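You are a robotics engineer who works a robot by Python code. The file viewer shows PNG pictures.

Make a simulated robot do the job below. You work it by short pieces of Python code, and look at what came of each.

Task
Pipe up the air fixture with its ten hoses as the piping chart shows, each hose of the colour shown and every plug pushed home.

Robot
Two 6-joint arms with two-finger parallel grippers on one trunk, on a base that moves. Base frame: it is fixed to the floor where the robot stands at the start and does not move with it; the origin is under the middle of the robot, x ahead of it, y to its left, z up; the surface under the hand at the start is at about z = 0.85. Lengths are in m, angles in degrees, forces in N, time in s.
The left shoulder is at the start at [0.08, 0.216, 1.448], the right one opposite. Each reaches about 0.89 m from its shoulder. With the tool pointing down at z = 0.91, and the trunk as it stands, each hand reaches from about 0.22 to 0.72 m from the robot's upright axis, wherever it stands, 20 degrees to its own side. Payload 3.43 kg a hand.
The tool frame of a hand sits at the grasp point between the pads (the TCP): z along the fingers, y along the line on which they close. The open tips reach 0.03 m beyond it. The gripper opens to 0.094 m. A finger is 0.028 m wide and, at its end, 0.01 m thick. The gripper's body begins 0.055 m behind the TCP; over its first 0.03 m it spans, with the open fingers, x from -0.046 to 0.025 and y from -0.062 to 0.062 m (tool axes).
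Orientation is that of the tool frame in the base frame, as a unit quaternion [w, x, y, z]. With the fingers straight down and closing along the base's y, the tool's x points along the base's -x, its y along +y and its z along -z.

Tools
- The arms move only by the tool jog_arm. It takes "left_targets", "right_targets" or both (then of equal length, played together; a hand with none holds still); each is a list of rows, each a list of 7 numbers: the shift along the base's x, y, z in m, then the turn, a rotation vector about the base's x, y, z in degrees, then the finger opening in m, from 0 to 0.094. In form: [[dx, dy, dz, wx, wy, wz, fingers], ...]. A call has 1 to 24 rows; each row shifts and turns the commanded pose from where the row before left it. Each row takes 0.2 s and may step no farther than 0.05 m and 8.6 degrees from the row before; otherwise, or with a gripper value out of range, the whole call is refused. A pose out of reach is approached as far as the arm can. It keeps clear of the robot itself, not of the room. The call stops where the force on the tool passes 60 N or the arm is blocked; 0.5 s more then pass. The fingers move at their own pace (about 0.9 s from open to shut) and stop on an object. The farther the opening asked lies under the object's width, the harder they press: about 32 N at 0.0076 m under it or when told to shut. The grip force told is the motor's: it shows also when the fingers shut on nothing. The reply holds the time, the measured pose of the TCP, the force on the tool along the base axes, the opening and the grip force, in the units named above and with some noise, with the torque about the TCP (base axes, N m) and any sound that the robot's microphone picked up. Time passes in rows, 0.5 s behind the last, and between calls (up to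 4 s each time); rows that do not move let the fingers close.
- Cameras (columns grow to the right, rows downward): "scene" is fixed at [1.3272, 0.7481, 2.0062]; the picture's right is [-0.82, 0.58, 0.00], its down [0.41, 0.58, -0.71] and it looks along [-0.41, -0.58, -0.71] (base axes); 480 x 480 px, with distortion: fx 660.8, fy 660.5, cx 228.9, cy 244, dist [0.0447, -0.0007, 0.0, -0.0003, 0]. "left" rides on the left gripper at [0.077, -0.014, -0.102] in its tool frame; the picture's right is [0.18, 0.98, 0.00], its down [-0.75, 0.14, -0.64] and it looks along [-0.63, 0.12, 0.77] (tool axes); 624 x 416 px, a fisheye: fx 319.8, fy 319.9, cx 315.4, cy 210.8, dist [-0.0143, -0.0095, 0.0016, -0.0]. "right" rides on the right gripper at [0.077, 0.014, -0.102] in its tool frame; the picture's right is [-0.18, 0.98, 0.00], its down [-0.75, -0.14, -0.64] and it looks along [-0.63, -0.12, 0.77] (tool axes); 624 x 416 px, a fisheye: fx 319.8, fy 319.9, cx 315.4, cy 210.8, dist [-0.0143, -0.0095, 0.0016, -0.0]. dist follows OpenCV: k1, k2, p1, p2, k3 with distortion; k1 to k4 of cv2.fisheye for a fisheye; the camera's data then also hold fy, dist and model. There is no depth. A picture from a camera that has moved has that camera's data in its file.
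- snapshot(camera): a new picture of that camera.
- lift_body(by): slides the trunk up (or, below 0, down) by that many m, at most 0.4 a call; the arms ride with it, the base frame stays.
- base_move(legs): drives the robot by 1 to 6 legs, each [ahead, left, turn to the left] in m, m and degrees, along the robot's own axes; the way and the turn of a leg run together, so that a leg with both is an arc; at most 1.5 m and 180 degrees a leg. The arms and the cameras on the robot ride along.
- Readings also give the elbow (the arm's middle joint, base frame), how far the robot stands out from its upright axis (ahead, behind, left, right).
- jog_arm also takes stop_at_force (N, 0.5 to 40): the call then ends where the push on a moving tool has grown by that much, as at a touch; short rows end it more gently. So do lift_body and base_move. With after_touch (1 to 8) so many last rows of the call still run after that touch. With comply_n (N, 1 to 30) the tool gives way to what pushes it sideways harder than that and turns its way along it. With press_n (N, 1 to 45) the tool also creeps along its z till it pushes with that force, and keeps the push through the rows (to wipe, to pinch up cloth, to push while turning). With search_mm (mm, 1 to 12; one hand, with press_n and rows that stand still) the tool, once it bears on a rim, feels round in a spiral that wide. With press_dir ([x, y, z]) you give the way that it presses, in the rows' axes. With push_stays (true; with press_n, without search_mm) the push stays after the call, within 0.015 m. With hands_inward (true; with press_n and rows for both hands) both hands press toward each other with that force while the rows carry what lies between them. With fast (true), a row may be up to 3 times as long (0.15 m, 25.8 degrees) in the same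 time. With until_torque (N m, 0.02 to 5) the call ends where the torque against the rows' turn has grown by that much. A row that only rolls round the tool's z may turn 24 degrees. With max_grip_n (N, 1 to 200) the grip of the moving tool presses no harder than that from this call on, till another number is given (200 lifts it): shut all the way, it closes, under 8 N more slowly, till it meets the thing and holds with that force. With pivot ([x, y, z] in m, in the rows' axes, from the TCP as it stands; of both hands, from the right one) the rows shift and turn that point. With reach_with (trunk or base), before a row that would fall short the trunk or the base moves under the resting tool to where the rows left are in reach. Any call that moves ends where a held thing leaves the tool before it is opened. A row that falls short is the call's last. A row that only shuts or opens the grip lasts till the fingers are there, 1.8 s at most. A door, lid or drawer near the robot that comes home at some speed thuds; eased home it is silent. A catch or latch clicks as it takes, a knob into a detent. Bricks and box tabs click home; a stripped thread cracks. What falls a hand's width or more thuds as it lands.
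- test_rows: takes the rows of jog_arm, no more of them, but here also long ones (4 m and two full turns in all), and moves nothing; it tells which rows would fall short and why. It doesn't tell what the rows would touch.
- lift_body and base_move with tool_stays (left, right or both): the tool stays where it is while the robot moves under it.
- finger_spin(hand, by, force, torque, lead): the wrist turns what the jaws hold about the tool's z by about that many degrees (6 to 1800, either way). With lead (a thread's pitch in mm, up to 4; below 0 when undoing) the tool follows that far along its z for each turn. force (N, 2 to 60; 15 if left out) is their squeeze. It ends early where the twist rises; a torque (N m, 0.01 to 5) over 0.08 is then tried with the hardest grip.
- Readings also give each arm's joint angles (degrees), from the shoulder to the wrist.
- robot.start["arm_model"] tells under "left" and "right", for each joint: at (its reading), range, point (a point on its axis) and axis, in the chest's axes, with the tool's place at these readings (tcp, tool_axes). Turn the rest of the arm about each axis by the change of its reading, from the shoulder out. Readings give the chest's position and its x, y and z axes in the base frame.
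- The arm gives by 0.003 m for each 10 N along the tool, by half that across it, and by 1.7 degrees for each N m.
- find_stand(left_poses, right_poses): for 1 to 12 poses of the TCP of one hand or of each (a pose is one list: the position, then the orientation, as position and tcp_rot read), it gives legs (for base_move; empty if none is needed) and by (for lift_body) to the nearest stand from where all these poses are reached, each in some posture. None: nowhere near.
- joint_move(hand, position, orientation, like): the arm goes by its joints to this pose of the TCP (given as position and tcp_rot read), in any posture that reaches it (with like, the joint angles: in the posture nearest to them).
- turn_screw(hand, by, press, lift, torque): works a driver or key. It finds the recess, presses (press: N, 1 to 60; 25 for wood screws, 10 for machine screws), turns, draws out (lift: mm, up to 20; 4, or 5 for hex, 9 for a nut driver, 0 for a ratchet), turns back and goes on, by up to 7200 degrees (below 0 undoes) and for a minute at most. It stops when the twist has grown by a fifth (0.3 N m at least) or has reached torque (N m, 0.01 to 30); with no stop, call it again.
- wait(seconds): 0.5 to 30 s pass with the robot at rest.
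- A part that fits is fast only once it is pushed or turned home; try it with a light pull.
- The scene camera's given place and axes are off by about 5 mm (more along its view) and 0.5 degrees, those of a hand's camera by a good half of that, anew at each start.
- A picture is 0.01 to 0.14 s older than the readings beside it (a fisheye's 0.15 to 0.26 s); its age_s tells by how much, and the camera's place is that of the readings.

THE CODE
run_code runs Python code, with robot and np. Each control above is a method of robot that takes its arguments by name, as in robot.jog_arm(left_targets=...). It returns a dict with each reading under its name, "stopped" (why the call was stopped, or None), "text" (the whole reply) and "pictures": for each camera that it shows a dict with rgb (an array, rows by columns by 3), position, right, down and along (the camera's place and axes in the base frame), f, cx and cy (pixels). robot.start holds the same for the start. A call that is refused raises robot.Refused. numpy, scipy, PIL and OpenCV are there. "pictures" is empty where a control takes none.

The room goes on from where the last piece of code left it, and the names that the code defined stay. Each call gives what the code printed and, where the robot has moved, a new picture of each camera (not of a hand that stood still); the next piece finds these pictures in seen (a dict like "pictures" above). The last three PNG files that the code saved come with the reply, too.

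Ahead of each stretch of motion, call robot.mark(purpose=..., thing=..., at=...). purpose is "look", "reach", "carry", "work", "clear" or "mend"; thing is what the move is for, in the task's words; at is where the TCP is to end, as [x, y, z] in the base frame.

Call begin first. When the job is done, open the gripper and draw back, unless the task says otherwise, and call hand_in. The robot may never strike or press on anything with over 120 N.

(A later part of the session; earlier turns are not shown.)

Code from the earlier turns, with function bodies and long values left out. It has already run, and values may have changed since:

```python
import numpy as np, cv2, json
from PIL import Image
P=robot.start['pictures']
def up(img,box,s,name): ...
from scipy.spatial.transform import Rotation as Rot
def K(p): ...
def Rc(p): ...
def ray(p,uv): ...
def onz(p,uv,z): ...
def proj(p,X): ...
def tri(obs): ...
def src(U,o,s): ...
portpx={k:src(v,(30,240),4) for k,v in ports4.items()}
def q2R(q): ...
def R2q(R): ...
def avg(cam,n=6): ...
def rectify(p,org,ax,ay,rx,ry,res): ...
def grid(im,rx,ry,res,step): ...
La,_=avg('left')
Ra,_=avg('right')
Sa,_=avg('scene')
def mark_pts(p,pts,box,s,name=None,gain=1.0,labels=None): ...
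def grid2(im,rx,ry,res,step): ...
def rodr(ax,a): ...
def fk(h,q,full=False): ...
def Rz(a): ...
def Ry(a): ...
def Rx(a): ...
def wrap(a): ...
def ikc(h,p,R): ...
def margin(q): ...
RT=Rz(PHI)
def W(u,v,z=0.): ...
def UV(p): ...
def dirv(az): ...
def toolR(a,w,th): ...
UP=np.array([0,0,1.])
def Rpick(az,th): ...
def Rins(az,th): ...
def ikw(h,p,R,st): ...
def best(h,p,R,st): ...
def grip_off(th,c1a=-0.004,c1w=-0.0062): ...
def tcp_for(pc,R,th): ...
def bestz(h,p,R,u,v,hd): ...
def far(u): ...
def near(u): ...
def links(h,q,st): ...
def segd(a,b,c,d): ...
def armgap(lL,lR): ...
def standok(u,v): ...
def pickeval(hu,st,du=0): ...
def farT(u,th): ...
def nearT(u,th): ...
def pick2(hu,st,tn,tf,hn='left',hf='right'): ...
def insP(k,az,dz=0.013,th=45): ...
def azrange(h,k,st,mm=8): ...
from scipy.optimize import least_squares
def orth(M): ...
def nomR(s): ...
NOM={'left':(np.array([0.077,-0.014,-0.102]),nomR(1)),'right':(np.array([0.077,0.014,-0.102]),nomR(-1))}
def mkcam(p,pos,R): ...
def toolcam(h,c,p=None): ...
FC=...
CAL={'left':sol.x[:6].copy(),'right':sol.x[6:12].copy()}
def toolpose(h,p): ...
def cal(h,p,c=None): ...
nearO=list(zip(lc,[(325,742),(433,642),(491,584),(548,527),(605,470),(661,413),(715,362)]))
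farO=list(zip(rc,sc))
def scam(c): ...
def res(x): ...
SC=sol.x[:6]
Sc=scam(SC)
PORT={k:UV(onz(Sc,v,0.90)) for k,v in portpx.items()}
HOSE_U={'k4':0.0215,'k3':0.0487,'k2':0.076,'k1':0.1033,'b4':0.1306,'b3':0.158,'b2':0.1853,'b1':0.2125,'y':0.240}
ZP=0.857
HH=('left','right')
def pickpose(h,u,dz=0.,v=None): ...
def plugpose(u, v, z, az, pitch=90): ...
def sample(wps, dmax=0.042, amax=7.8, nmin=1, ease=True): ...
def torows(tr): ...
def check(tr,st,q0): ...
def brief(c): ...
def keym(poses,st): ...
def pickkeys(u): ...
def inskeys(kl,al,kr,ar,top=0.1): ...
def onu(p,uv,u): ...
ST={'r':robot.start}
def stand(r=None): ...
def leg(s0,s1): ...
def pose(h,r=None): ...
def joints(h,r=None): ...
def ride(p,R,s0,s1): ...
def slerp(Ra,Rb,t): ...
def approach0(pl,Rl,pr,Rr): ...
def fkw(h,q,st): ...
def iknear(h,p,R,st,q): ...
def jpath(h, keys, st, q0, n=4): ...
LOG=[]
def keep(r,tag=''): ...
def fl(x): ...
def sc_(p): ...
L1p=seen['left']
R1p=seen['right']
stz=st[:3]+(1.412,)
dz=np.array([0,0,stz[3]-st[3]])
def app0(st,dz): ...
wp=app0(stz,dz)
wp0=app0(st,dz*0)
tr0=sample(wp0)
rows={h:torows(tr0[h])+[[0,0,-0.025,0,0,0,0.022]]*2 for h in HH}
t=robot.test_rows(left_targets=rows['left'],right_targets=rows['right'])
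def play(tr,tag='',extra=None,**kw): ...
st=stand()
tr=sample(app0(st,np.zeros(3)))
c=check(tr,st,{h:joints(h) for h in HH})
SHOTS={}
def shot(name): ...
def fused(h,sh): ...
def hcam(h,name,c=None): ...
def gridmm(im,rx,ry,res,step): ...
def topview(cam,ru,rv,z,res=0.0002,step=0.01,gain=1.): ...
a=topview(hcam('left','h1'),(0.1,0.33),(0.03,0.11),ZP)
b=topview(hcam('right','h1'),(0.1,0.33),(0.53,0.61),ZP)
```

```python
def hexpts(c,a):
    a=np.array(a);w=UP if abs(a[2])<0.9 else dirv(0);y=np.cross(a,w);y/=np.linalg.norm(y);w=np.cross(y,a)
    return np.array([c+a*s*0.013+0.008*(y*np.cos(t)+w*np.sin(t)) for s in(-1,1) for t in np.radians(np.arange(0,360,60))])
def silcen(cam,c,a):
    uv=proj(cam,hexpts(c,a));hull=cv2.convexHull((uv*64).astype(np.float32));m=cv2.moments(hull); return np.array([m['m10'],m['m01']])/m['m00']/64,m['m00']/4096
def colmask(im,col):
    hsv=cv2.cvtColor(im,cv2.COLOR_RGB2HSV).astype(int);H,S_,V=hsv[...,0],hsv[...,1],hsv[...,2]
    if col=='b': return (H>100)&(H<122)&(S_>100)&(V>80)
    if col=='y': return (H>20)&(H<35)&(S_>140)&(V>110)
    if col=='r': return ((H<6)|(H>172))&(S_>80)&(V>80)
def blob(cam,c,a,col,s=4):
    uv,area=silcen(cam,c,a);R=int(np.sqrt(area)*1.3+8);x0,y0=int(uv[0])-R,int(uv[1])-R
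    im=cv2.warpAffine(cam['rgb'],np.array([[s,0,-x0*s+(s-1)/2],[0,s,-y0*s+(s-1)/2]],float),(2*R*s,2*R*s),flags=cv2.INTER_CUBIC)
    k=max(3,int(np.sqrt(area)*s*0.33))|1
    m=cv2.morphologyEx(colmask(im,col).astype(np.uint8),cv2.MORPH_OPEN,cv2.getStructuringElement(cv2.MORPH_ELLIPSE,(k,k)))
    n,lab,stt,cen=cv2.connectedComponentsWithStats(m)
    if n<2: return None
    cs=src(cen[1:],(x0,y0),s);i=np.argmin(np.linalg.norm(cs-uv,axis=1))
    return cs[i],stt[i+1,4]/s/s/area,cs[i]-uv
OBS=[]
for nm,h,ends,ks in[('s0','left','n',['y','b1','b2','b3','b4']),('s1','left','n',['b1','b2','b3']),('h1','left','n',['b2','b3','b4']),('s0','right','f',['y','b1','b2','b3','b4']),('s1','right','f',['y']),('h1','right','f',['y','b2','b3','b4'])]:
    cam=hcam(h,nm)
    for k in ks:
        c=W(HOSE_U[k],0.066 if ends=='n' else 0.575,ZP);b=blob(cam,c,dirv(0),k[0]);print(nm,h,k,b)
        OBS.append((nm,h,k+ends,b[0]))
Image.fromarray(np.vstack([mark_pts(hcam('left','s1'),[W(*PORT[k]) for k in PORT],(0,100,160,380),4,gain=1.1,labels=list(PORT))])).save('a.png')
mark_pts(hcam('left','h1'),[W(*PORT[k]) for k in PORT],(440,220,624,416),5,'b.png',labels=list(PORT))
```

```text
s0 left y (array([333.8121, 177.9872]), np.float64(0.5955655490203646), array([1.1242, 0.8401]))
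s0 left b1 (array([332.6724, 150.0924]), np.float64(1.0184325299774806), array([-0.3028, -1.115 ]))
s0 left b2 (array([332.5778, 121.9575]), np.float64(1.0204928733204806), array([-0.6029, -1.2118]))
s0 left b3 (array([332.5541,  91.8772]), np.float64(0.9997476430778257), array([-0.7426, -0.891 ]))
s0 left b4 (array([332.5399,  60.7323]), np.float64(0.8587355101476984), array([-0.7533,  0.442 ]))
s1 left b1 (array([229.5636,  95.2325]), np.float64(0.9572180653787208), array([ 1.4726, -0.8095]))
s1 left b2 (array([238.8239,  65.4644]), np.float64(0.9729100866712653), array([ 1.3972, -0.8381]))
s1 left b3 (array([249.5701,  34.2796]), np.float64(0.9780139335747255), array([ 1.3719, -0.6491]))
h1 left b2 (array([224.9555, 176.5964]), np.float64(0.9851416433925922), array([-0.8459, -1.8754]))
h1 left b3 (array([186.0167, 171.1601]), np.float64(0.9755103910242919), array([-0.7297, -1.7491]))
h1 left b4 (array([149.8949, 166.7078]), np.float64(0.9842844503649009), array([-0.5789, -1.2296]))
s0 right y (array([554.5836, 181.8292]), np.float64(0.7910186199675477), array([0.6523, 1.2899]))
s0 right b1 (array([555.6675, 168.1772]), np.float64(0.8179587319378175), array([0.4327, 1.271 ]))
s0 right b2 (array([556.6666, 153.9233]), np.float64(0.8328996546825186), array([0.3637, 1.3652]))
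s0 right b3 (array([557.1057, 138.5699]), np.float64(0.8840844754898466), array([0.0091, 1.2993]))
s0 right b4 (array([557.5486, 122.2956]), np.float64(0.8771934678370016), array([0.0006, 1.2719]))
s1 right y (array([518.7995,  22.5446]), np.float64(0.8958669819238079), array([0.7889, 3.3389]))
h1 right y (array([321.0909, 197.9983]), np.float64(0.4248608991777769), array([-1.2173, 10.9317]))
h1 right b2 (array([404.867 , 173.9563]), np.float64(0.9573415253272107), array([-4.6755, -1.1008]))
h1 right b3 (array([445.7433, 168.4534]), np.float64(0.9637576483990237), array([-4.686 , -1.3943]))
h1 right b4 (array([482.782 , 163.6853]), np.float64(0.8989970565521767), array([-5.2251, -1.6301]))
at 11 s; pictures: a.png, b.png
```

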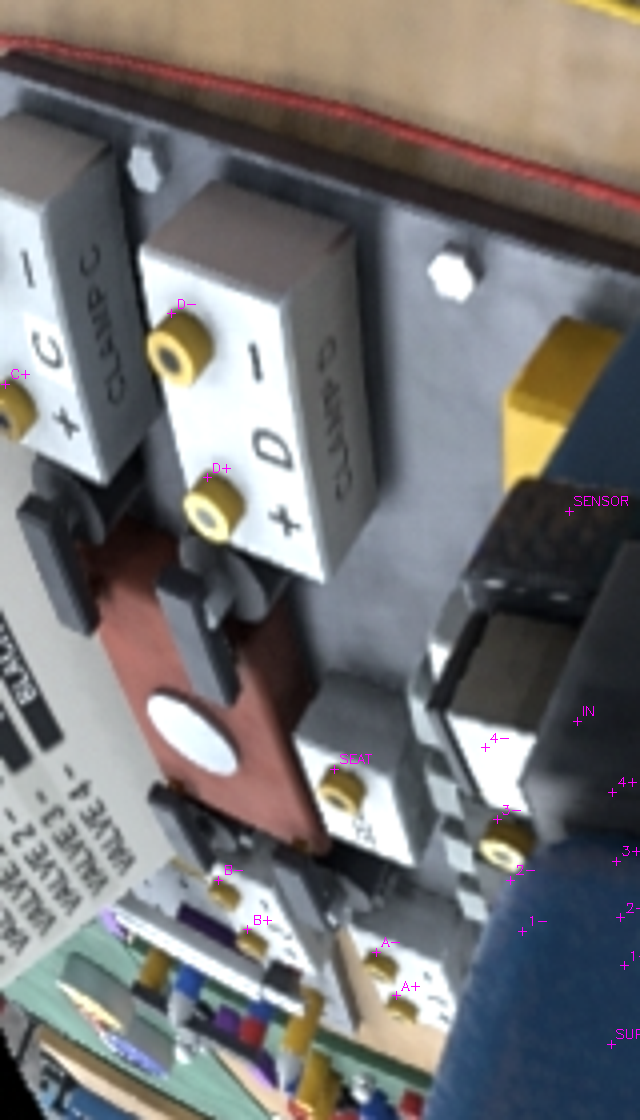

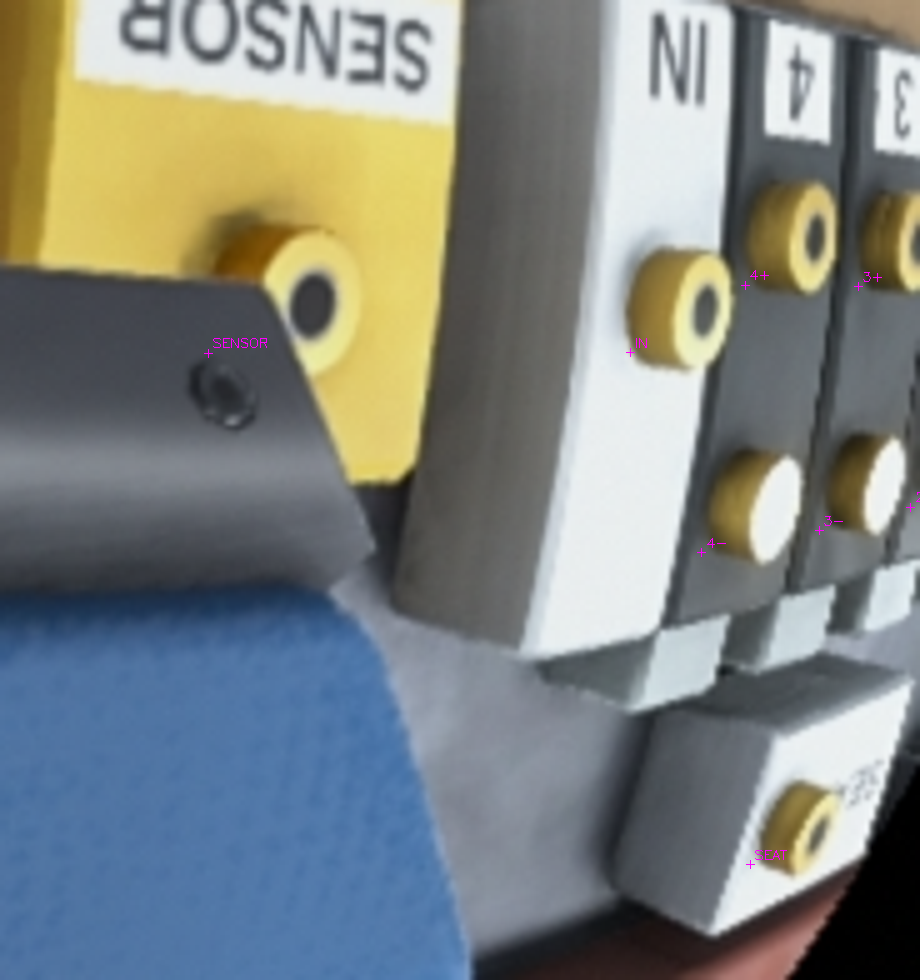

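```python
from scipy import ndimage as ndi
def findport(cam,X,rad=0.004,res=0.0002):
    H=0.0085+rad
    im=rectify(cam,X,RT[:,0],-RT[:,1],(-H,H),(-H,H),res).astype(np.float32)
    g=(im[...,0]+im[...,1])/2-0.4*im[...,2]
    n=int(0.0075/res);yy,xx=np.mgrid[-n:n+1,-n:n+1]*res;rr=np.hypot(xx,yy)
    t=np.clip((rr-0.003)/0.002,0,1).astype(np.float32);m=(rr<0.0072).astype(np.float32)
    c=cv2.matchTemplate(g,t,cv2.TM_CCOEFF_NORMED,mask=m);c=ndi.gaussian_filter(np.nan_to_num(c),1.5)
    i,j=np.unravel_index(np.argmax(c),c.shape)
    Y=X+RT[:,0]*(-H+(j+n)*res)-RT[:,1]*(-H+(i+n)*res)
    return proj(cam,Y),float(c[i,j]),Y
POBS=[]
for k in portpx:
    uv,q,_=findport(Sc,onz(Sc,portpx[k],0.915)); POBS.append(('s0','scene',k,uv)); print(k,np.round(uv-portpx[k],2),round(q,2),end='; ')
man=[('s1','left',(0,100),4,{'D-':(170,357),'D+':(207,514),'SEAT':(335,798),'3-':(502,855)}),
     ('h1','left',(440,220),5,{'SENSOR':(311,304),'IN':(706,309),'4+':(816,237),'SEAT':(818,833)})]
for nm,h,o,s,d in man:
    cam=hcam(h,nm)
    for k,U in d.items():
        uv0=src(U,o,s);uv,q,_=findport(cam,onz(cam,uv0,0.915),0.003);print(nm,k,np.round(uv-uv0,2),round(q,2))
        POBS.append((nm,h,k,uv if q>0.7 and np.abs(uv-uv0).max()<1 else uv0))
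POBS+=[('h1','left','4-',src((777,507),(440,220),5)),('h1','left','3-',src((884,484),(440,220),5))]
POBS=[o for o in POBS if not(o[0]=='s1' and o[2]=='3-')]
bad={('s0','left','yn'),('s0','left','b4n'),('h1','right','yf')}
OBS=[o for o in OBS if o[:3] not in bad]
for a,b in zip(['r','y','b1','b2','b3','b4'],nearO): OBS.append(('s0','scene',a+'n',src(b[1],(300,250),8)))
for a,b in zip(['b4','b3','b2','b1','y'],farO[4:]): OBS.append(('s0','scene',a+'f',src(b[1],(160,160),8)))
OBS=[o for o in OBS if o[2]!='rn']
FOBS=[(h,sx,sy,0.0939,uv) for h in HH for (sx,sy),uv in FC[h]]
FOBS+=[('left',1,-1,0.0219,src((181,121),(260,110),5)),('left',1,1,0.0219,src((473,176),(260,110),5)),('left',-1,1,0.0219,src((411,398),(260,110),5)),
       ('right',1,-1,0.0222,src((175,127),(240,110),5)),('right',-1,-1,0.0222,src((242,370),(240,110),5)),('right',1,1,0.0222,src((480,73),(240,110),5))]
GROUP={'A':['A+','A-','B+','B-','C+','C-','D+','D-'],'V':['1-','2-','3-','4-','1+','2+','3+','4+']}
PK_=list(portpx);PL=[k+e for k in['y','b1','b2','b3','b4'] for e in'nf']
PLUG={k:np.array([HOSE_U[k[:-1]],0.066 if k[-1]=='n' else 0.575]) for k in PL}
for k in PK_: PORT[k]=UV(onz(Sc,portpx[k],0.915))
DSH={}
def BA(verbose=True):
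    global SC,Sc,ZP,FING
    shots=sorted({(o[0],o[1]) for o in OBS+POBS if o[1]!='scene'})
    base={s:fused(s[1],SHOTS[s[0]]) for s in shots}
    x0=np.r_[CAL['left'],CAL['right'],SC,ZP,0.0137,0.0297,0,np.ravel([PORT[k] for k in PK_]),np.ravel([PLUG[k] for k in PL]),np.zeros(6*len(shots))]
    i1=22;i2=i1+3*len(PK_);i3=i2+2*len(PL)
    by={}
    for o in POBS: by.setdefault((o[0],o[1]),[[],[]])[0].append(o)
    for o in OBS: by.setdefault((o[0],o[1]),[[],[]])[1].append(o)
    def f(x,rep=False):
        C={'left':x[:6],'right':x[6:12]};Pt=dict(zip(PK_,x[i1:i2].reshape(-1,3)));Pl=dict(zip(PL,x[i2:i3].reshape(-1,2)));D=dict(zip(shots,x[i3:].reshape(-1,6)))
        out=[]
        for s,(po,pl) in by.items():
            if s[1]=='scene': cam=scam(x[12:18]);sp,sl=0.2,0.4
            else:
                h=s[1];pt,Rt=base[s];pt=pt+D[s][:3];Rt=Rot.from_rotvec(D[s][3:]).as_matrix()@Rt;t,R=NOM[h]
                cam=mkcam(P[h],pt+Rt@(t+C[h][:3]),Rt@Rot.from_rotvec(C[h][3:]).as_matrix()@R);sp,sl=0.35,0.5
            X=[W(*Pt[o[2]]) for o in po]+[W(*Pl[o[2]],x[18]) for o in pl]
            e=np.atleast_2d(proj(cam,X))-np.array([o[3] for o in po+pl])
            if rep:
                print(s,'rms %.2f'%np.sqrt((e**2).mean()),[(o[2],np.round(a,1).tolist()) for o,a in zip(po+pl,e) if np.abs(a).max()>0.9],np.round(D[s][:3]*1000,1) if s in D else '')
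            out+=list((e/np.array([sp]*len(po)+[sl]*len(pl))[:,None]).ravel())
        for h in HH:
            fo=[o for o in FOBS if o[0]==h]
            e=proj(toolcam(h,C[h]),[[sx*x[19],sy*(w/2+x[21]),x[20]] for _,sx,sy,w,uv in fo])-np.array([o[4] for o in fo]);out+=list(e.ravel()/0.5)
            if rep: print(h,'fingers',np.round(e.ravel(),1))
            out+=list(C[h][:3]/0.003)+list(C[h][3:]/0.005)
        out+=list(x[12:15]/0.006)+list(x[15:18]/0.009)+[(x[19]-0.0137)/0.0007,(x[20]-0.03)/0.0007,x[21]/0.0005]
        for s in shots: out+=list(D[s][:3]/0.0006)+list(D[s][3:]/0.0015)
        for g in GROUP.values():
            z=np.array([Pt[k][2] for k in g]);out+=list((z-z.mean())/0.0001)
        out+=[(Pt[k][2]-0.915)/0.02 for k in PK_]
        return np.array(out)
    sol=least_squares(f,x0,x_scale=1e-3,loss='soft_l1',f_scale=2.,max_nfev=25);x=sol.x
    if verbose: f(x,True)
    CAL['left'],CAL['right'],SC=x[:6].copy(),x[6:12].copy(),x[12:18].copy();Sc=scam(SC);ZP=float(x[18]);FING=x[19:22]
    PORT.update(zip(PK_,x[i1:i2].reshape(-1,3).copy()));PLUG.update(zip(PL,x[i2:i3].reshape(-1,2).copy()));DSH.update(zip(shots,x[i3:].reshape(-1,6).copy()))
    sd=np.sqrt(np.diag(np.linalg.inv(sol.jac.T@sol.jac)))
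    print('cal',x[:18]*1000,'\nsd',sd[:19]*1000,'ZP',ZP,'finger',x[19:22])
    print({k:np.round(PORT[k]*1000,1).tolist() for k in PK_})
    return x
x=BA();print({k:np.round(v*1000,1).tolist() for k,v in PLUG.items()})
```

```text
B+ [-0.2  -1.05] 0.95; B- [-0.05 -1.26] 0.93; A+ [-0.31 -0.71] 0.95; A- [-0.1  -1.36] 0.95; C+ [-0.09 -1.26] 0.95; C- [-0.11 -1.02] 0.95; D+ [ 0.13 -1.15] 0.95; D- [ 0.11 -0.9 ] 0.95; SEAT [ 0.07 -1.07] 0.96; SENSOR [ 0.14 -0.45] 0.95; IN [ 0.25 -1.08] 0.95; 4- [ 0.05 -0.36] 0.96; 4+ [ 0.05 -0.25] 0.96; 3- [ 0.21 -0.25] 0.96; 3+ [ 0.06 -0.26] 0.96; 2- [-0.08 -0.26] 0.96; 2+ [-0.17 -0.33] 0.96; 1- [ 0.   -0.34] 0.96; 1+ [-0.08 -0.28] 0.96; SUPPLY [-0.13 -0.84] 0.96; s1 D- [-0.27  0.79] 0.96
s1 D+ [-0.32  1.08] 0.94
s1 SEAT [0.33 1.05] 0.93
s1 3- [-0.14  0.16] 0.8
h1 SENSOR [ 0.9  -0.46] 0.78
h1 IN [-0.24  0.4 ] 0.97
h1 4+ [-0.16  0.11] 0.96
h1 SEAT [-0.09  0.58] 0.94
('s0', 'scene') rms 0.06 [] 
('s1', 'left') rms 0.25 [] [0.  1.3 0.3]
('h1', 'left') rms 0.19 [] [-0.5 -0.5 -0.8]
('s0', 'left') rms 0.12 [] [ 0.7 -0.   0.3]
('s0', 'right') rms 0.16 [] [ 0.2 -0.2 -0.1]
('s1', 'right') rms 0.15 [] [ 0.2 -0.1 -0.1]
('h1', 'right') rms 0.09 [] [-0.5 -0.   0.2]
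left fingers [-0.4  0.1 -0.4 -0.3  0.7 -0.3  0.3  0.1  1.7  0.4 -0.3 -0.9 -1.   0.1]
right fingers [-0.1 -0.  -0.2 -0.4  0.1  0.1  0.2 -0.9 -0.2  0.1  0.6  0.5 -0.3  0.4]
cal [  8.4596  -4.1517  -9.8177   2.6353  -4.2756  -0.5203  -0.2191   3.7666  -2.6651   6.8281  -2.3491   2.2118  -6.7011 -13.2589   1.7725  -2.7096  -1.0148
   7.3606] 
sd [0.6916 0.4512 0.9262 2.3315 3.7544 2.2495 0.6096 0.5156 0.8819 3.0428 3.497  2.0548 5.3793 3.5748 4.2232 2.6364 3.4849 2.1601 1.1907] ZP 0.8619984592345883 finger [0.0145 0.0299 0.0033]
{'B+': [788.5, 333.8, 917.6], 'B-': [728.6, 334.1, 917.6], 'A+': [787.7, 236.0, 917.6], 'A-': [727.8, 236.4, 917.6], 'C+': [397.4, 335.9, 917.6], 'C-': [337.8, 336.4, 917.6], 'D+': [396.6, 238.3, 917.6], 'D-': [337.1, 238.7, 917.6], 'SEAT': [542.0, 216.1, 919.8], 'SENSOR': [355.7, 110.7, 918.9], 'IN': [446.3, 110.1, 919.0], '4-': [483.7, 143.5, 919.1], '4+': [483.1, 97.7, 919.1], '3-': [531.5, 143.0, 919.1], '3+': [531.1, 97.3, 919.1], '2-': [579.3, 143.0, 919.1], '2+': [578.7, 97.1, 919.1], '1-': [627.1, 142.6, 919.1], '1+': [626.6, 96.7, 919.1], 'SUPPLY': [735.1, 109.9, 915.0]}
{'yn': [236.8, 66.1], 'yf': [241.5, 573.6], 'b1n': [209.6, 66.3], 'b1f': [214.0, 574.0], 'b2n': [182.1, 66.6], 'b2f': [186.4, 574.3], 'b3n': [154.6, 66.7], 'b3f': [158.8, 574.5], 'b4n': [126.7, 66.9], 'b4f': [131.6, 574.7]}
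at 11 s; pictures: none, as the robot has not moved
```

```python
import inspect
def BA(verbose=True):
    global SC,Sc,ZP,FING
    shots=sorted({(o[0],o[1]) for o in OBS+POBS if o[1]!='scene'})
    base={s:fused(s[1],SHOTS[s[0]]) for s in shots}
    x0=np.r_[CAL['left'],CAL['right'],SC,ZP,FING,np.ravel([PORT[k] for k in PK_]),np.ravel([PLUG[k] for k in PL]),np.zeros(6*len(shots))]
    i1=22;i2=i1+3*len(PK_);i3=i2+2*len(PL)
    by={}
    for o in POBS: by.setdefault((o[0],o[1]),[[],[]])[0].append(o)
    for o in OBS: by.setdefault((o[0],o[1]),[[],[]])[1].append(o)
    def f(x,rep=False):
        C={'left':x[:6],'right':x[6:12]};Pt=dict(zip(PK_,x[i1:i2].reshape(-1,3)));Pl=dict(zip(PL,x[i2:i3].reshape(-1,2)));D=dict(zip(shots,x[i3:].reshape(-1,6)))
        out=[]
        for s,(po,pl) in by.items():
            if s[1]=='scene': cam=scam(x[12:18]);sp,sl=0.15,0.4
            else:
                h=s[1];pt,Rt=base[s];pt=pt+D[s][:3];Rt=Rot.from_rotvec(D[s][3:]).as_matrix()@Rt;t,R=NOM[h]
                cam=mkcam(P[h],pt+Rt@(t+C[h][:3]),Rt@Rot.from_rotvec(C[h][3:]).as_matrix()@R);sp,sl=0.3,0.4
            X=[W(*Pt[o[2]]) for o in po]+[W(*Pl[o[2]],x[18]) for o in pl]
            e=np.atleast_2d(proj(cam,X))-np.array([o[3] for o in po+pl])
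            if rep:
                print(s,'rms %.2f'%np.sqrt((e**2).mean()),[(o[2],np.round(a,1).tolist()) for o,a in zip(po+pl,e) if np.abs(a).max()>0.9],np.round(D[s][:3]*1000,1) if s in D else '')
            e=(e/np.array([sp]*len(po)+[sl]*len(pl))[:,None]).ravel()
            out+=list(np.sign(e)*np.sqrt(8*(np.sqrt(1+e*e/4)-1)+1e-18))
        for h in HH:
            fo=[o for o in FOBS if o[0]==h]
            e=proj(toolcam(h,C[h]),[[sx*x[19],sy*(w/2+x[21]),x[20]] for _,sx,sy,w,uv in fo])-np.array([o[4] for o in fo]);out+=list(e.ravel()/0.7)
            if rep: print(h,'fingers',np.round(e.ravel(),1))
            out+=list(NOM[h][1].T@C[h][:3]/[0.003,0.003,0.008])+list(C[h][3:]/0.005)
        out+=list(Rc(Sa).T@x[12:15]/[0.006,0.006,0.015])+list(x[15:18]/0.009)+[(x[19]-0.014)/0.0005,(x[20]-0.03)/0.0007,(x[21]-0.003)/0.001]
        for s in shots: out+=list(D[s][:3]/0.0007)+list(D[s][3:]/0.002)
        for g in GROUP.values():
            z=np.array([Pt[k][2] for k in g]);out+=list((z-z.mean())/0.0001)
        out+=[(Pt[k][2]-0.917)/0.01 for k in PK_]+[(x[18]-ZPP[0])/ZPP[1]]
        return np.array(out)
    sol=least_squares(f,x0,x_scale=1e-3,max_nfev=15);x=sol.x
    if verbose: f(x,True)
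    CAL['left'],CAL['right'],SC=x[:6].copy(),x[6:12].copy(),x[12:18].copy();Sc=scam(SC);ZP=float(x[18]);FING=x[19:22].copy()
    PORT.update(zip(PK_,x[i1:i2].reshape(-1,3).copy()));PLUG.update(zip(PL,x[i2:i3].reshape(-1,2).copy()));DSH.update(zip(shots,x[i3:].reshape(-1,6).copy()))
    sd=np.sqrt(np.diag(np.linalg.inv(sol.jac.T@sol.jac)))
    print('cal',x[:18]*1000,'\nsd',sd[:19]*1000,'ZP',ZP,'finger',x[19:22])
    print({k:np.round(PORT[k]*1000,1).tolist() for k in PK_})
    return x
ZPP=[0.858,0.01]
x=BA();print({k:np.round(v*1000,1).tolist() for k,v in PLUG.items()})
a=topview(hcam('left','h1'),(0.17,0.33),(0.03,0.11),ZP,res=0.00015,step=0.005);b=topview(hcam('right','h1'),(0.17,0.33),(0.53,0.61),ZP,res=0.00015,step=0.005)
Image.fromarray(np.vstack([a,b])).save('a.png')
for h in HH: print(UV(fused(h,SHOTS['h1'])[0]),UV(pickpose(h,0.24)[0]))
```

```text
('s0', 'scene') rms 0.06 [] 
('s1', 'left') rms 0.19 [] [0.1 1.1 0.3]
('h1', 'left') rms 0.16 [] [-0.7 -0.6 -1. ]
('s0', 'left') rms 0.09 [] [ 0.8 -0.1  0.4]
('s0', 'right') rms 0.14 [] [ 0.2 -0.2 -0.2]
('s1', 'right') rms 0.10 [] [ 0.3 -0.1 -0.1]
('h1', 'right') rms 0.07 [] [-0.7 -0.   0.3]
left fingers [-0.7 -0.1 -0.7 -0.5  0.8 -0.3  0.4  0.1  1.5  0.3 -0.2 -0.9 -1.   0.1]
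right fingers [-0.1  0.1 -0.3 -0.4  0.1  0.2  0.2 -1.  -0.2  0.1  0.5  0.5 -0.1  0.4]
cal [  8.1727  -4.1876  -9.9001   2.3245  -3.1506  -1.2735  -0.2283   3.6266  -3.029    5.8796  -1.6025   1.817   -8.7265 -13.0787  -0.5575  -4.0029  -1.5413
   7.4008] 
sd [0.6594 0.3994 0.91   2.1659 3.2375 2.2867 0.6592 0.5224 0.9308 2.9647 3.5447 2.3429 4.6459 3.1784 4.3599 2.4582 3.011  1.9668 1.1023] ZP 0.8622774491300541 finger [0.0144 0.0298 0.0034]
{'B+': [787.3, 333.7, 917.9], 'B-': [727.5, 333.9, 917.9], 'A+': [786.6, 235.9, 917.9], 'A-': [726.8, 236.3, 917.9], 'C+': [396.9, 335.7, 917.9], 'C-': [337.4, 336.2, 917.9], 'D+': [396.2, 238.2, 917.9], 'D-': [336.8, 238.5, 917.9], 'SEAT': [541.2, 216.1, 919.8], 'SENSOR': [355.3, 110.9, 918.8], 'IN': [445.7, 110.3, 919.0], '4-': [483.0, 143.6, 919.0], '4+': [482.4, 97.9, 919.0], '3-': [530.6, 143.2, 919.0], '3+': [530.3, 97.5, 919.0], '2-': [578.4, 143.1, 919.0], '2+': [577.9, 97.3, 919.0], '1-': [626.1, 142.7, 919.0], '1+': [625.7, 96.9, 919.0], 'SUPPLY': [734.6, 109.2, 917.0]}
{'yn': [236.8, 66.3], 'yf': [241.2, 573.3], 'b1n': [209.6, 66.3], 'b1f': [213.6, 573.8], 'b2n': [182.1, 66.7], 'b2f': [186.0, 574.1], 'b3n': [154.7, 66.7], 'b3f': [158.5, 574.3], 'b4n': [127.0, 66.9], 'b4f': [131.3, 574.5]}
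[0.2391 0.0809 0.9316] [0.24   0.0813 0.8872]
[0.2389 0.5599 0.9305] [0.24   0.5597 0.8872]
at 11 s; pictures: a.png
```

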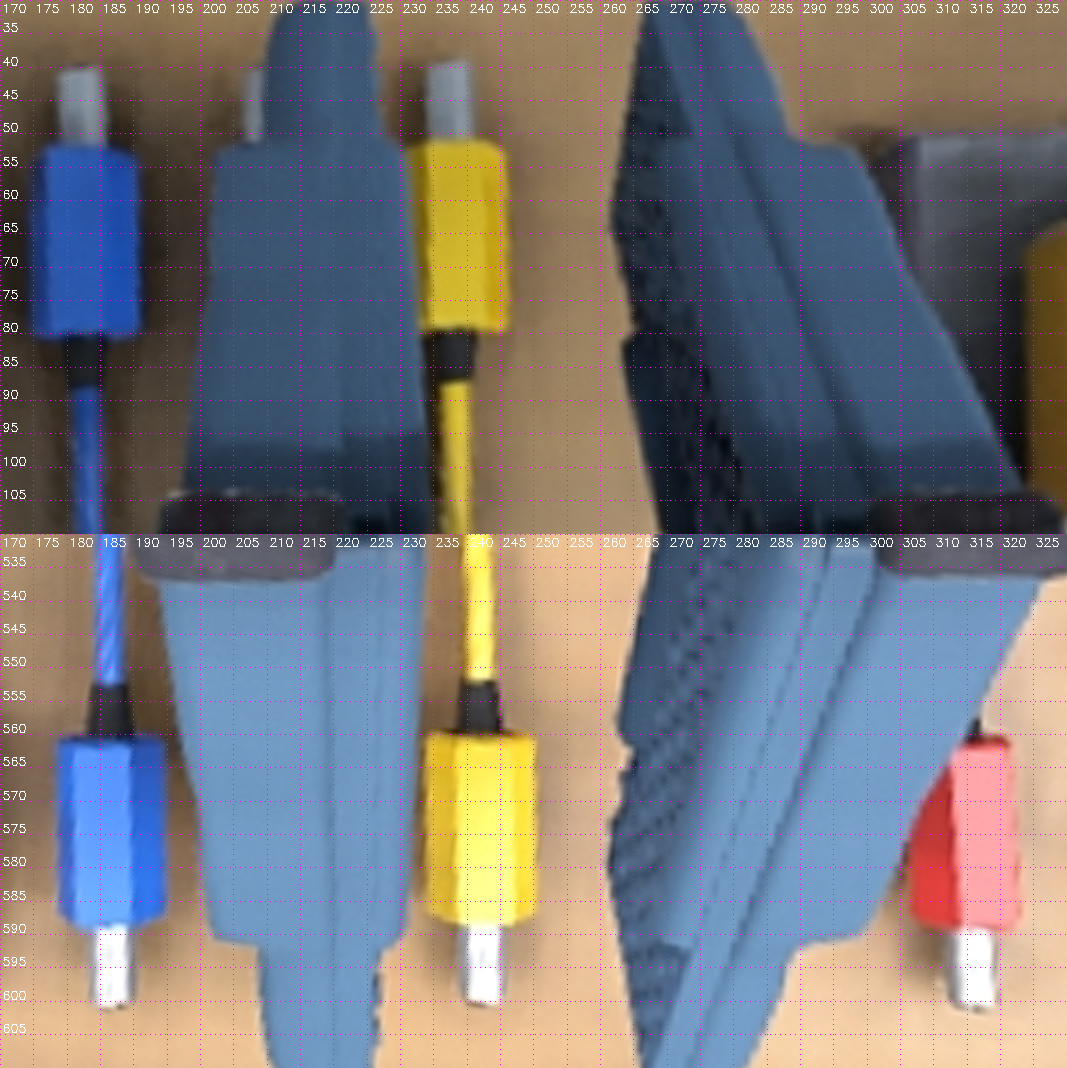

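```python
def cur(h):
    p,R=pose(h); pic=ST['r'].get('pictures',{}).get(h)
    if pic is not None:
        pt,Rt=toolpose(h,pic); return (p+pt)/2,Rt
    return p,R
tg={'left':pickpose('left',0.2377+0.0028,0,0.0655),'right':pickpose('right',0.2421+0.0028,0,0.5742)}
wp={}
for h in HH:
    p,R=fused(h,SHOTS['h1']);pt,Rt=tg[h]
    wp[h]=[(p,R,0.022),(pt+[0,0,0.025],Rt,0.022),(pt+[0,0,0.006],Rt,0.022)]
tr=sample(wp,dmax=0.012,ease=False)
robot.mark(purpose='reach',thing='yellow hose plugs',at=fl(tg['left'][0]))
r=play(tr,'down',extra={h:[[0,0,-0.002,0,0,0,0.022]]*7 for h in HH},stop_at_force=3)
```

```text
down t=15.1 stopped=stopped in row 11 (left hand): the force on the tool changed by as much as was asked; the commanded pose now lies on the row's line, as far along as the tool got
  left uvz=[0.2411 0.0807 0.8814] F=[-0.3, -0.3, 0.2] w=0.0219 g=0.0 q=[-36.  38.  36. -41. -94. -62.]
  right uvz=[0.2463 0.5591 0.8823] F=[-0.3, 0.8, 0.6] w=0.0219 g=0.2 q=[ 10.  10.  80. -45. -92. -89.]
  stand=[ -0.2965   0.2345 101.935    1.4116]
  left joints allow a turn about the tool's z of: [110.0, -230.0]
  right joints allow a turn about the tool's z of: [260.0, -80.0]
  stops so far: 1
  stopped in row 11 (left hand): the force on the tool changed by as much as was asked; the commanded pose now lies on the row's line, as far along as the tool got
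at 15 s; pictures: scene, right, left
```

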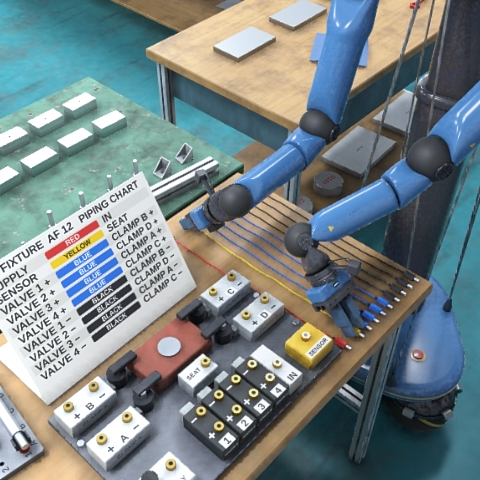

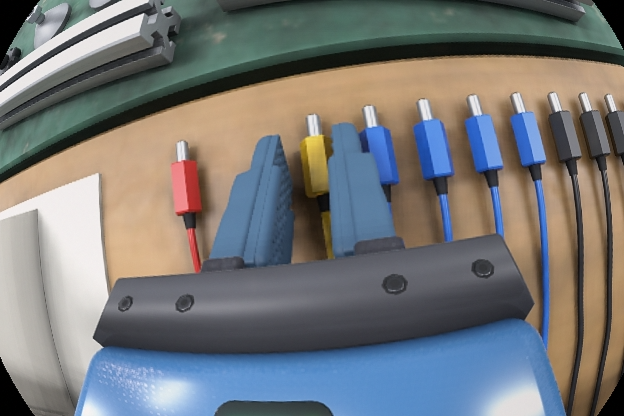

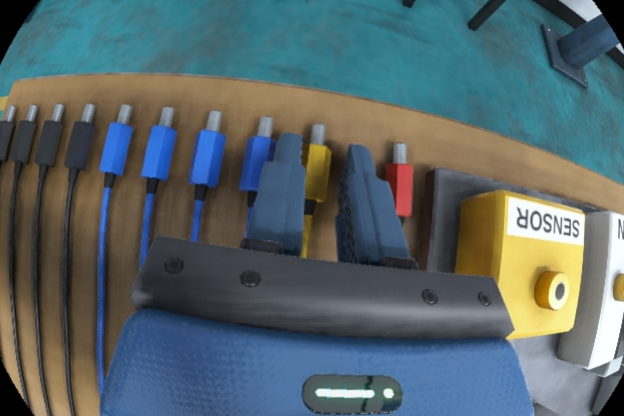

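```python
shot('p1')
for nm,h,ends,ks in[('p1','left','n',['b2','b3','b4']),('p1','right','f',['b2','b3','b4'])]:
    cam=hcam(h,nm)
    for k in ks:
        b=blob(cam,W(*PLUG[k+ends],ZP),dirv(0),k[0]);print(nm,h,k,b);OBS.append((nm,h,k+ends,b[0]))
cam=hcam('left','p1');uv,q,Y=findport(cam,W(*PORT['SENSOR']));print(q,UV(Y));POBS.append(('p1','left','SENSOR',uv))
x=BA();print({k:np.round(v*1000,1).tolist() for k,v in PLUG.items()})
a=topview(hcam('left','p1'),(0.17,0.33),(0.03,0.11),ZP,res=0.00015,step=0.005);b=topview(hcam('right','p1'),(0.17,0.33),(0.53,0.61),ZP,res=0.00015,step=0.005)
Image.fromarray(np.vstack([a,b])).save('a.png')
for h in HH: print(UV(fused(h,SHOTS['p1'])[0]))
```

```text
p1 left b2 (array([207.0101, 157.7962]), np.float64(0.9909840061859868), array([ 1.0481, -3.7817]))
p1 left b3 (array([158.7292, 152.1298]), np.float64(1.0094429988114155), array([ 0.6709, -3.7172]))
p1 left b4 (array([115.7203, 148.0844]), np.float64(1.0484700603499932), array([ 0.6543, -3.4534]))
p1 right b2 (array([432.7881, 148.7217]), np.float64(0.9766069758824231), array([-0.2351, -1.0457]))
p1 right b3 (array([482.884 , 142.8381]), np.float64(0.956225721037792), array([-0.1429, -1.0639]))
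p1 right b4 (array([526.7716, 138.5036]), np.float64(0.9286818051579753), array([ 0.3389, -1.1454]))
0.9659693241119385 [0.355  0.1102 0.9188]
('s0', 'scene') rms 0.06 [] 
('s1', 'left') rms 0.15 [] [0.2 1.4 0.3]
('h1', 'left') rms 0.18 [] [-0.8 -0.1 -1. ]
('p1', 'left') rms 0.15 [] [ 0. -1. -0.]
('s0', 'left') rms 0.10 [] [0.9 0.2 0.4]
('s0', 'right') rms 0.12 [] [ 0.2 -0.2 -0.1]
('s1', 'right') rms 0.10 [] [ 0.3 -0.1 -0.1]
('h1', 'right') rms 0.17 [] [-0.5 -0.3  0.5]
('p1', 'right') rms 0.11 [] [-0.2  0.2 -0.2]
left fingers [-0.7 -0.2 -0.8 -0.6  0.8 -0.2  0.3  0.1  1.5  0.3 -0.2 -0.9 -1.   0. ]
right fingers [-0.1  0.1 -0.3 -0.4  0.1  0.1  0.2 -1.  -0.3  0.2  0.5  0.4 -0.2  0.4]
cal [  8.2224  -4.1917 -10.1799   2.6072  -3.9288  -2.0154  -0.2455   3.6482  -3.3407   5.8591  -1.7154   2.1638  -7.0098 -12.7159   1.005   -3.7392  -1.1709
   6.9349] 
sd [0.6546 0.3823 0.8739 2.0718 3.1538 2.2556 0.6482 0.4906 0.9073 2.7937 3.4874 2.2558 4.6085 3.0491 4.2386 2.375  2.9735 1.8658 0.9626] ZP 0.8627766653100281 finger [0.0144 0.0294 0.0034]
{'B+': [788.1, 333.9, 918.2], 'B-': [728.2, 334.2, 918.2], 'A+': [787.4, 236.0, 918.2], 'A-': [727.5, 236.5, 918.2], 'C+': [397.2, 335.8, 918.2], 'C-': [337.6, 336.3, 918.2], 'D+': [396.6, 238.2, 918.1], 'D-': [337.1, 238.5, 918.2], 'SEAT': [541.6, 216.3, 919.9], 'SENSOR': [355.5, 110.9, 918.8], 'IN': [446.0, 110.3, 919.0], '4-': [483.3, 143.7, 919.1], '4+': [482.8, 97.9, 919.1], '3-': [531.1, 143.3, 919.1], '3+': [530.7, 97.5, 919.1], '2-': [578.9, 143.2, 919.1], '2+': [578.4, 97.4, 919.1], '1-': [626.7, 142.8, 919.1], '1+': [626.3, 97.0, 919.1], 'SUPPLY': [735.3, 109.3, 917.0]}
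{'yn': [237.2, 65.9], 'yf': [241.4, 573.4], 'b1n': [209.8, 66.0], 'b1f': [213.8, 573.8], 'b2n': [182.3, 66.3], 'b2f': [186.3, 574.1], 'b3n': [154.9, 66.4], 'b3f': [158.8, 574.3], 'b4n': [127.1, 66.6], 'b4f': [131.3, 574.6]}
[0.2408 0.0795 0.8812]
[0.2457 0.5587 0.8824]
at 15 s; pictures: a.png
```

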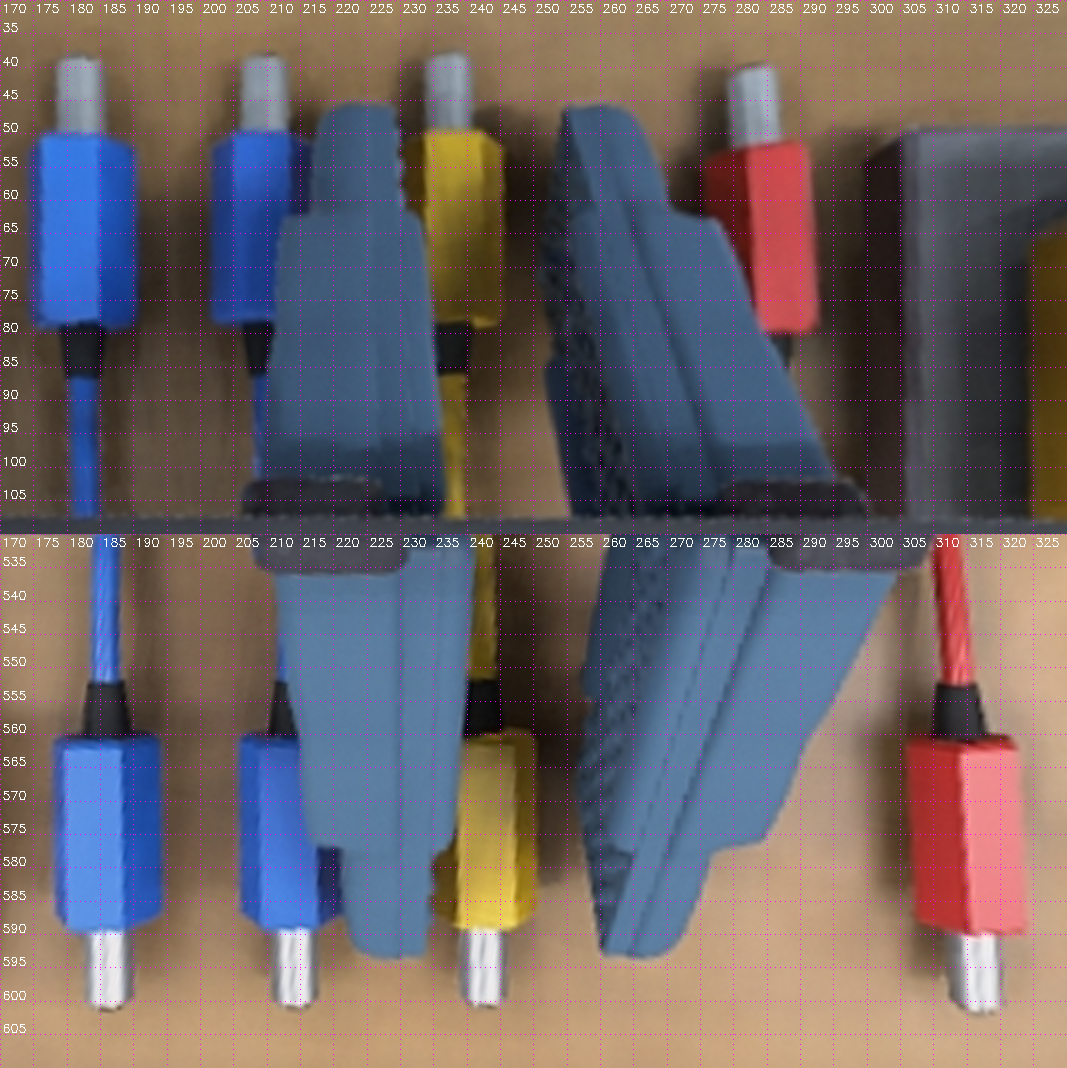

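```python
a=np.hstack([mark_pts(hcam('left',n),[],(280,115,390,245),6,gain=1.6) for n in('h1','p1')])
b=np.hstack([mark_pts(hcam('right',n),[],(245,105,355,235),6,gain=1.1) for n in('h1','p1')])
Image.fromarray(a).save('a.png');Image.fromarray(b).save('b.png')
```

```text
at 15 s; pictures: a.png, b.png
```

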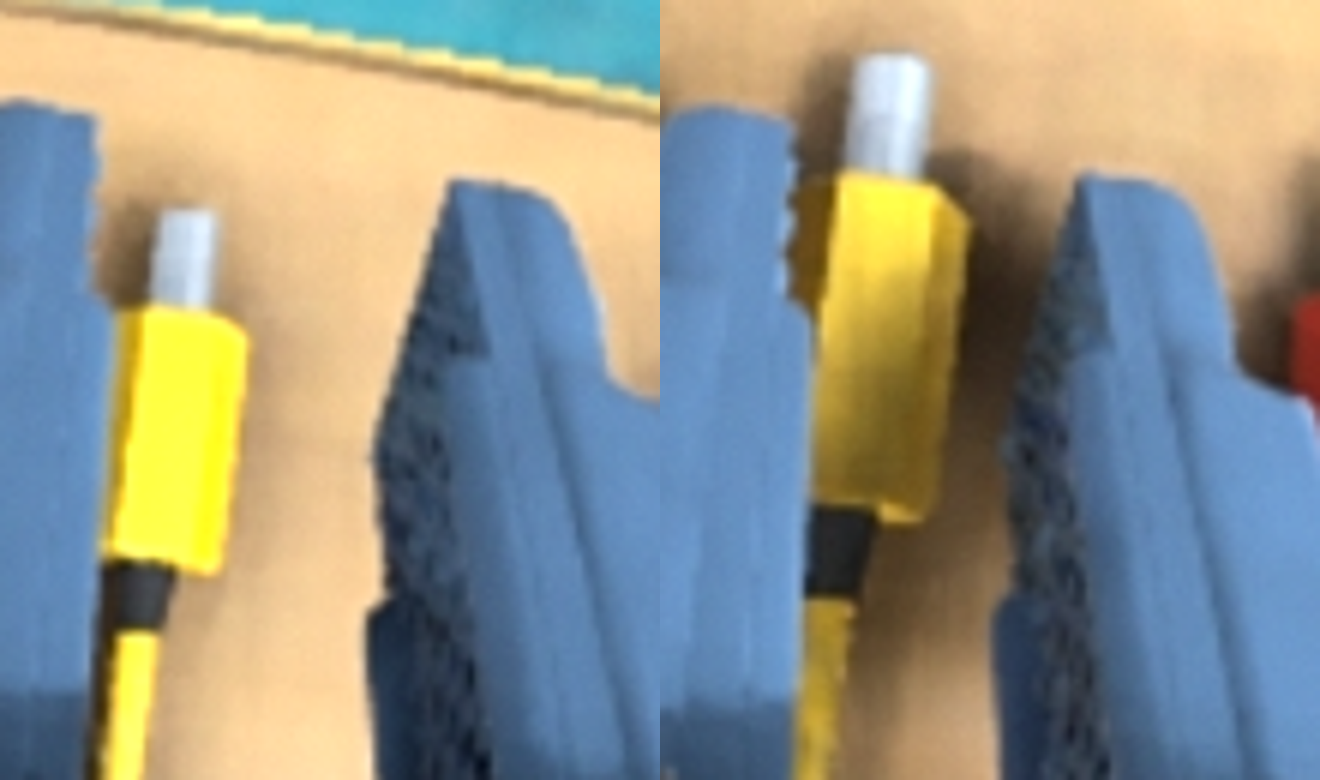

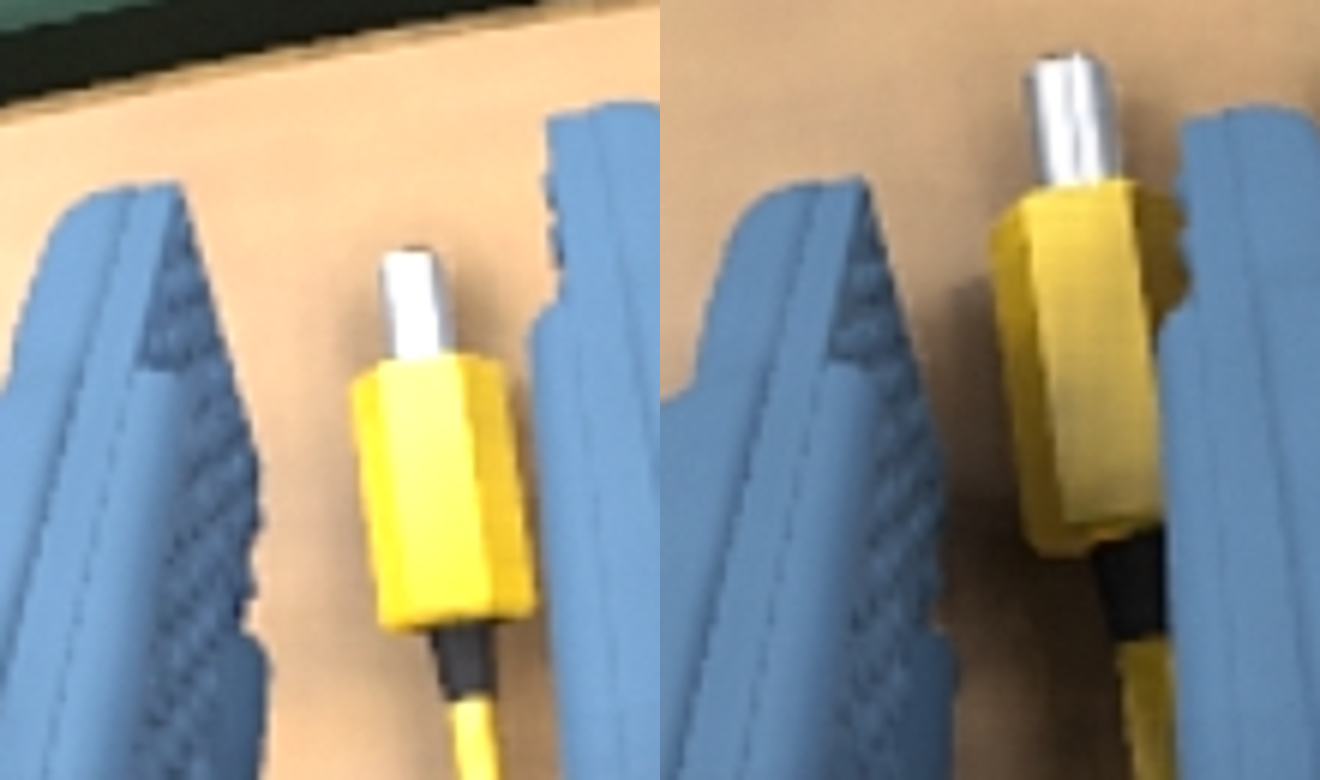

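```python
FOBS=[o for o in FOBS if o[3]>0.05]
o=(280,115);FOBS+=[('left',1,-1,0.0219,src((135,122),o,6)),('left',1,1,0.0219,src((420,175),o,6)),('left',-1,1,0.0219,src((343,450),o,6))]
o=(245,105);FOBS+=[('right',1,-1,0.0219,src((205,177),o,6)),('right',-1,-1,0.0219,src((286,472),o,6)),('right',1,1,0.0219,src((523,120),o,6))]
x=BA();print({k:np.round(v*1000,1).tolist() for k,v in PLUG.items()})
a=topview(hcam('left','p1'),(0.17,0.33),(0.03,0.11),ZP,res=0.00015,step=0.005);b=topview(hcam('right','p1'),(0.17,0.33),(0.53,0.61),ZP,res=0.00015,step=0.005)
Image.fromarray(np.vstack([a,b])).save('a.png')
```

```text
('s0', 'scene') rms 0.07 [] 
('s1', 'left') rms 0.17 [] [-0.2  0.6  0.5]
('h1', 'left') rms 0.17 [] [-0.3 -0.2 -0.9]
('p1', 'left') rms 0.14 [] [ 0.5 -1.   0.3]
('s0', 'left') rms 0.06 [] [0.3 0.5 0.2]
('s0', 'right') rms 0.15 [] [ 0.2 -0.1 -0.1]
('s1', 'right') rms 0.05 [] [ 0.1 -0.1 -0.1]
('h1', 'right') rms 0.17 [] [-0.2  0.   0.3]
('p1', 'right') rms 0.09 [] [-0.3  0.3 -0.1]
left fingers [ 0.2 -0.  -0.1 -0.2 -0.1 -0.2 -0.6  0.4 -0.9 -0.1  0.5 -0.4  0.4 -0.5]
right fingers [ 0.1 -0.3  0.  -0.1  0.  -0.   0.1 -0.6 -0.  -0.   0.2  0.5 -0.4  0.4]
cal [ 4.6368 -3.5882 -5.4976  2.1096 -1.6636 -3.032  -3.851   2.1209  2.0168  2.5007 -0.9519 -0.0458 -7.9831 -6.2714 -3.0865 -6.3302 -2.3495  9.5   ] 
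sd [0.6228 0.3652 0.8519 2.0705 3.13   2.2674 0.6116 0.4628 0.8749 2.7799 3.4661 2.2731 4.6144 3.0351 4.2488 2.373  2.9734 1.8718 0.9541] ZP 0.8590060616866979 finger [0.0139 0.0286 0.0009]
{'B+': [790.4, 332.4, 913.8], 'B-': [730.4, 332.8, 913.8], 'A+': [789.5, 234.2, 913.8], 'A-': [729.6, 234.7, 913.8], 'C+': [399.0, 335.2, 913.8], 'C-': [339.3, 335.8, 913.8], 'D+': [398.2, 237.2, 913.8], 'D-': [338.8, 237.5, 913.8], 'SEAT': [543.1, 215.3, 914.8], 'SENSOR': [356.5, 109.9, 913.7], 'IN': [447.1, 109.2, 913.9], '4-': [484.5, 142.6, 913.9], '4+': [484.0, 96.8, 913.9], '3-': [532.4, 142.2, 913.9], '3+': [532.0, 96.2, 913.9], '2-': [580.3, 142.0, 913.9], '2+': [579.7, 95.9, 913.9], '1-': [628.2, 141.4, 913.9], '1+': [627.7, 95.5, 913.9], 'SUPPLY': [738.4, 105.4, 917.0]}
{'yn': [239.1, 64.8], 'yf': [243.7, 573.6], 'b1n': [211.5, 65.3], 'b1f': [215.8, 574.3], 'b2n': [184.1, 65.5], 'b2f': [187.8, 574.8], 'b3n': [156.9, 65.7], 'b3f': [160.7, 575.1], 'b4n': [129.4, 65.9], 'b4f': [133.5, 575.3]}
at 15 s; pictures: a.png
```

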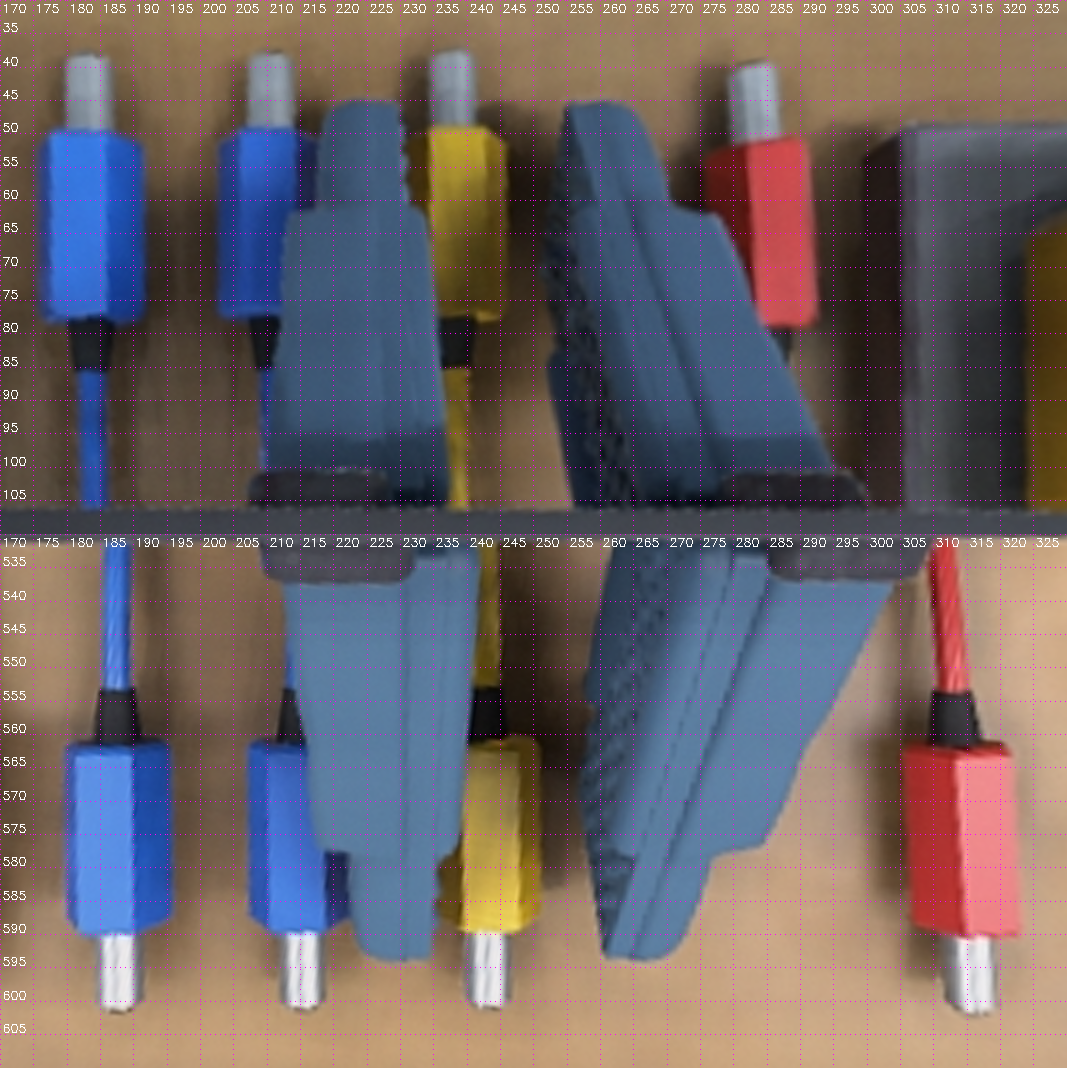

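```python
robot.mark(purpose='reach',thing='yellow hose plugs',at=fl(pose('left')[0]))
r=keep(robot.jog_arm(left_targets=[[0,0,0,0,0,0,0.0]]*2,right_targets=[[0,0,-0.0008,0,0,0,0.0],[0,0,0,0,0,0,0.0]]),'close')
```

```text
close t=16.0 stopped=None
  left uvz=[0.2411 0.0807 0.8814] F=[-0.3, 0.0, 1.0] w=0.0146 g=31.4 q=[-36.  38.  36. -41. -94. -62.]
  right uvz=[0.2456 0.5573 0.8813] F=[-0.6, 1.0, 3.2] w=0.0144 g=31.6 q=[ 10.  10.  80. -45. -92. -89.]
  stand=[ -0.2966   0.2342 101.935    1.4117]
  left joints allow a turn about the tool's z of: [110.0, -230.0]
  right joints allow a turn about the tool's z of: [260.0, -80.0]
  stops so far: 1
at 16 s; pictures: scene, right, left
```

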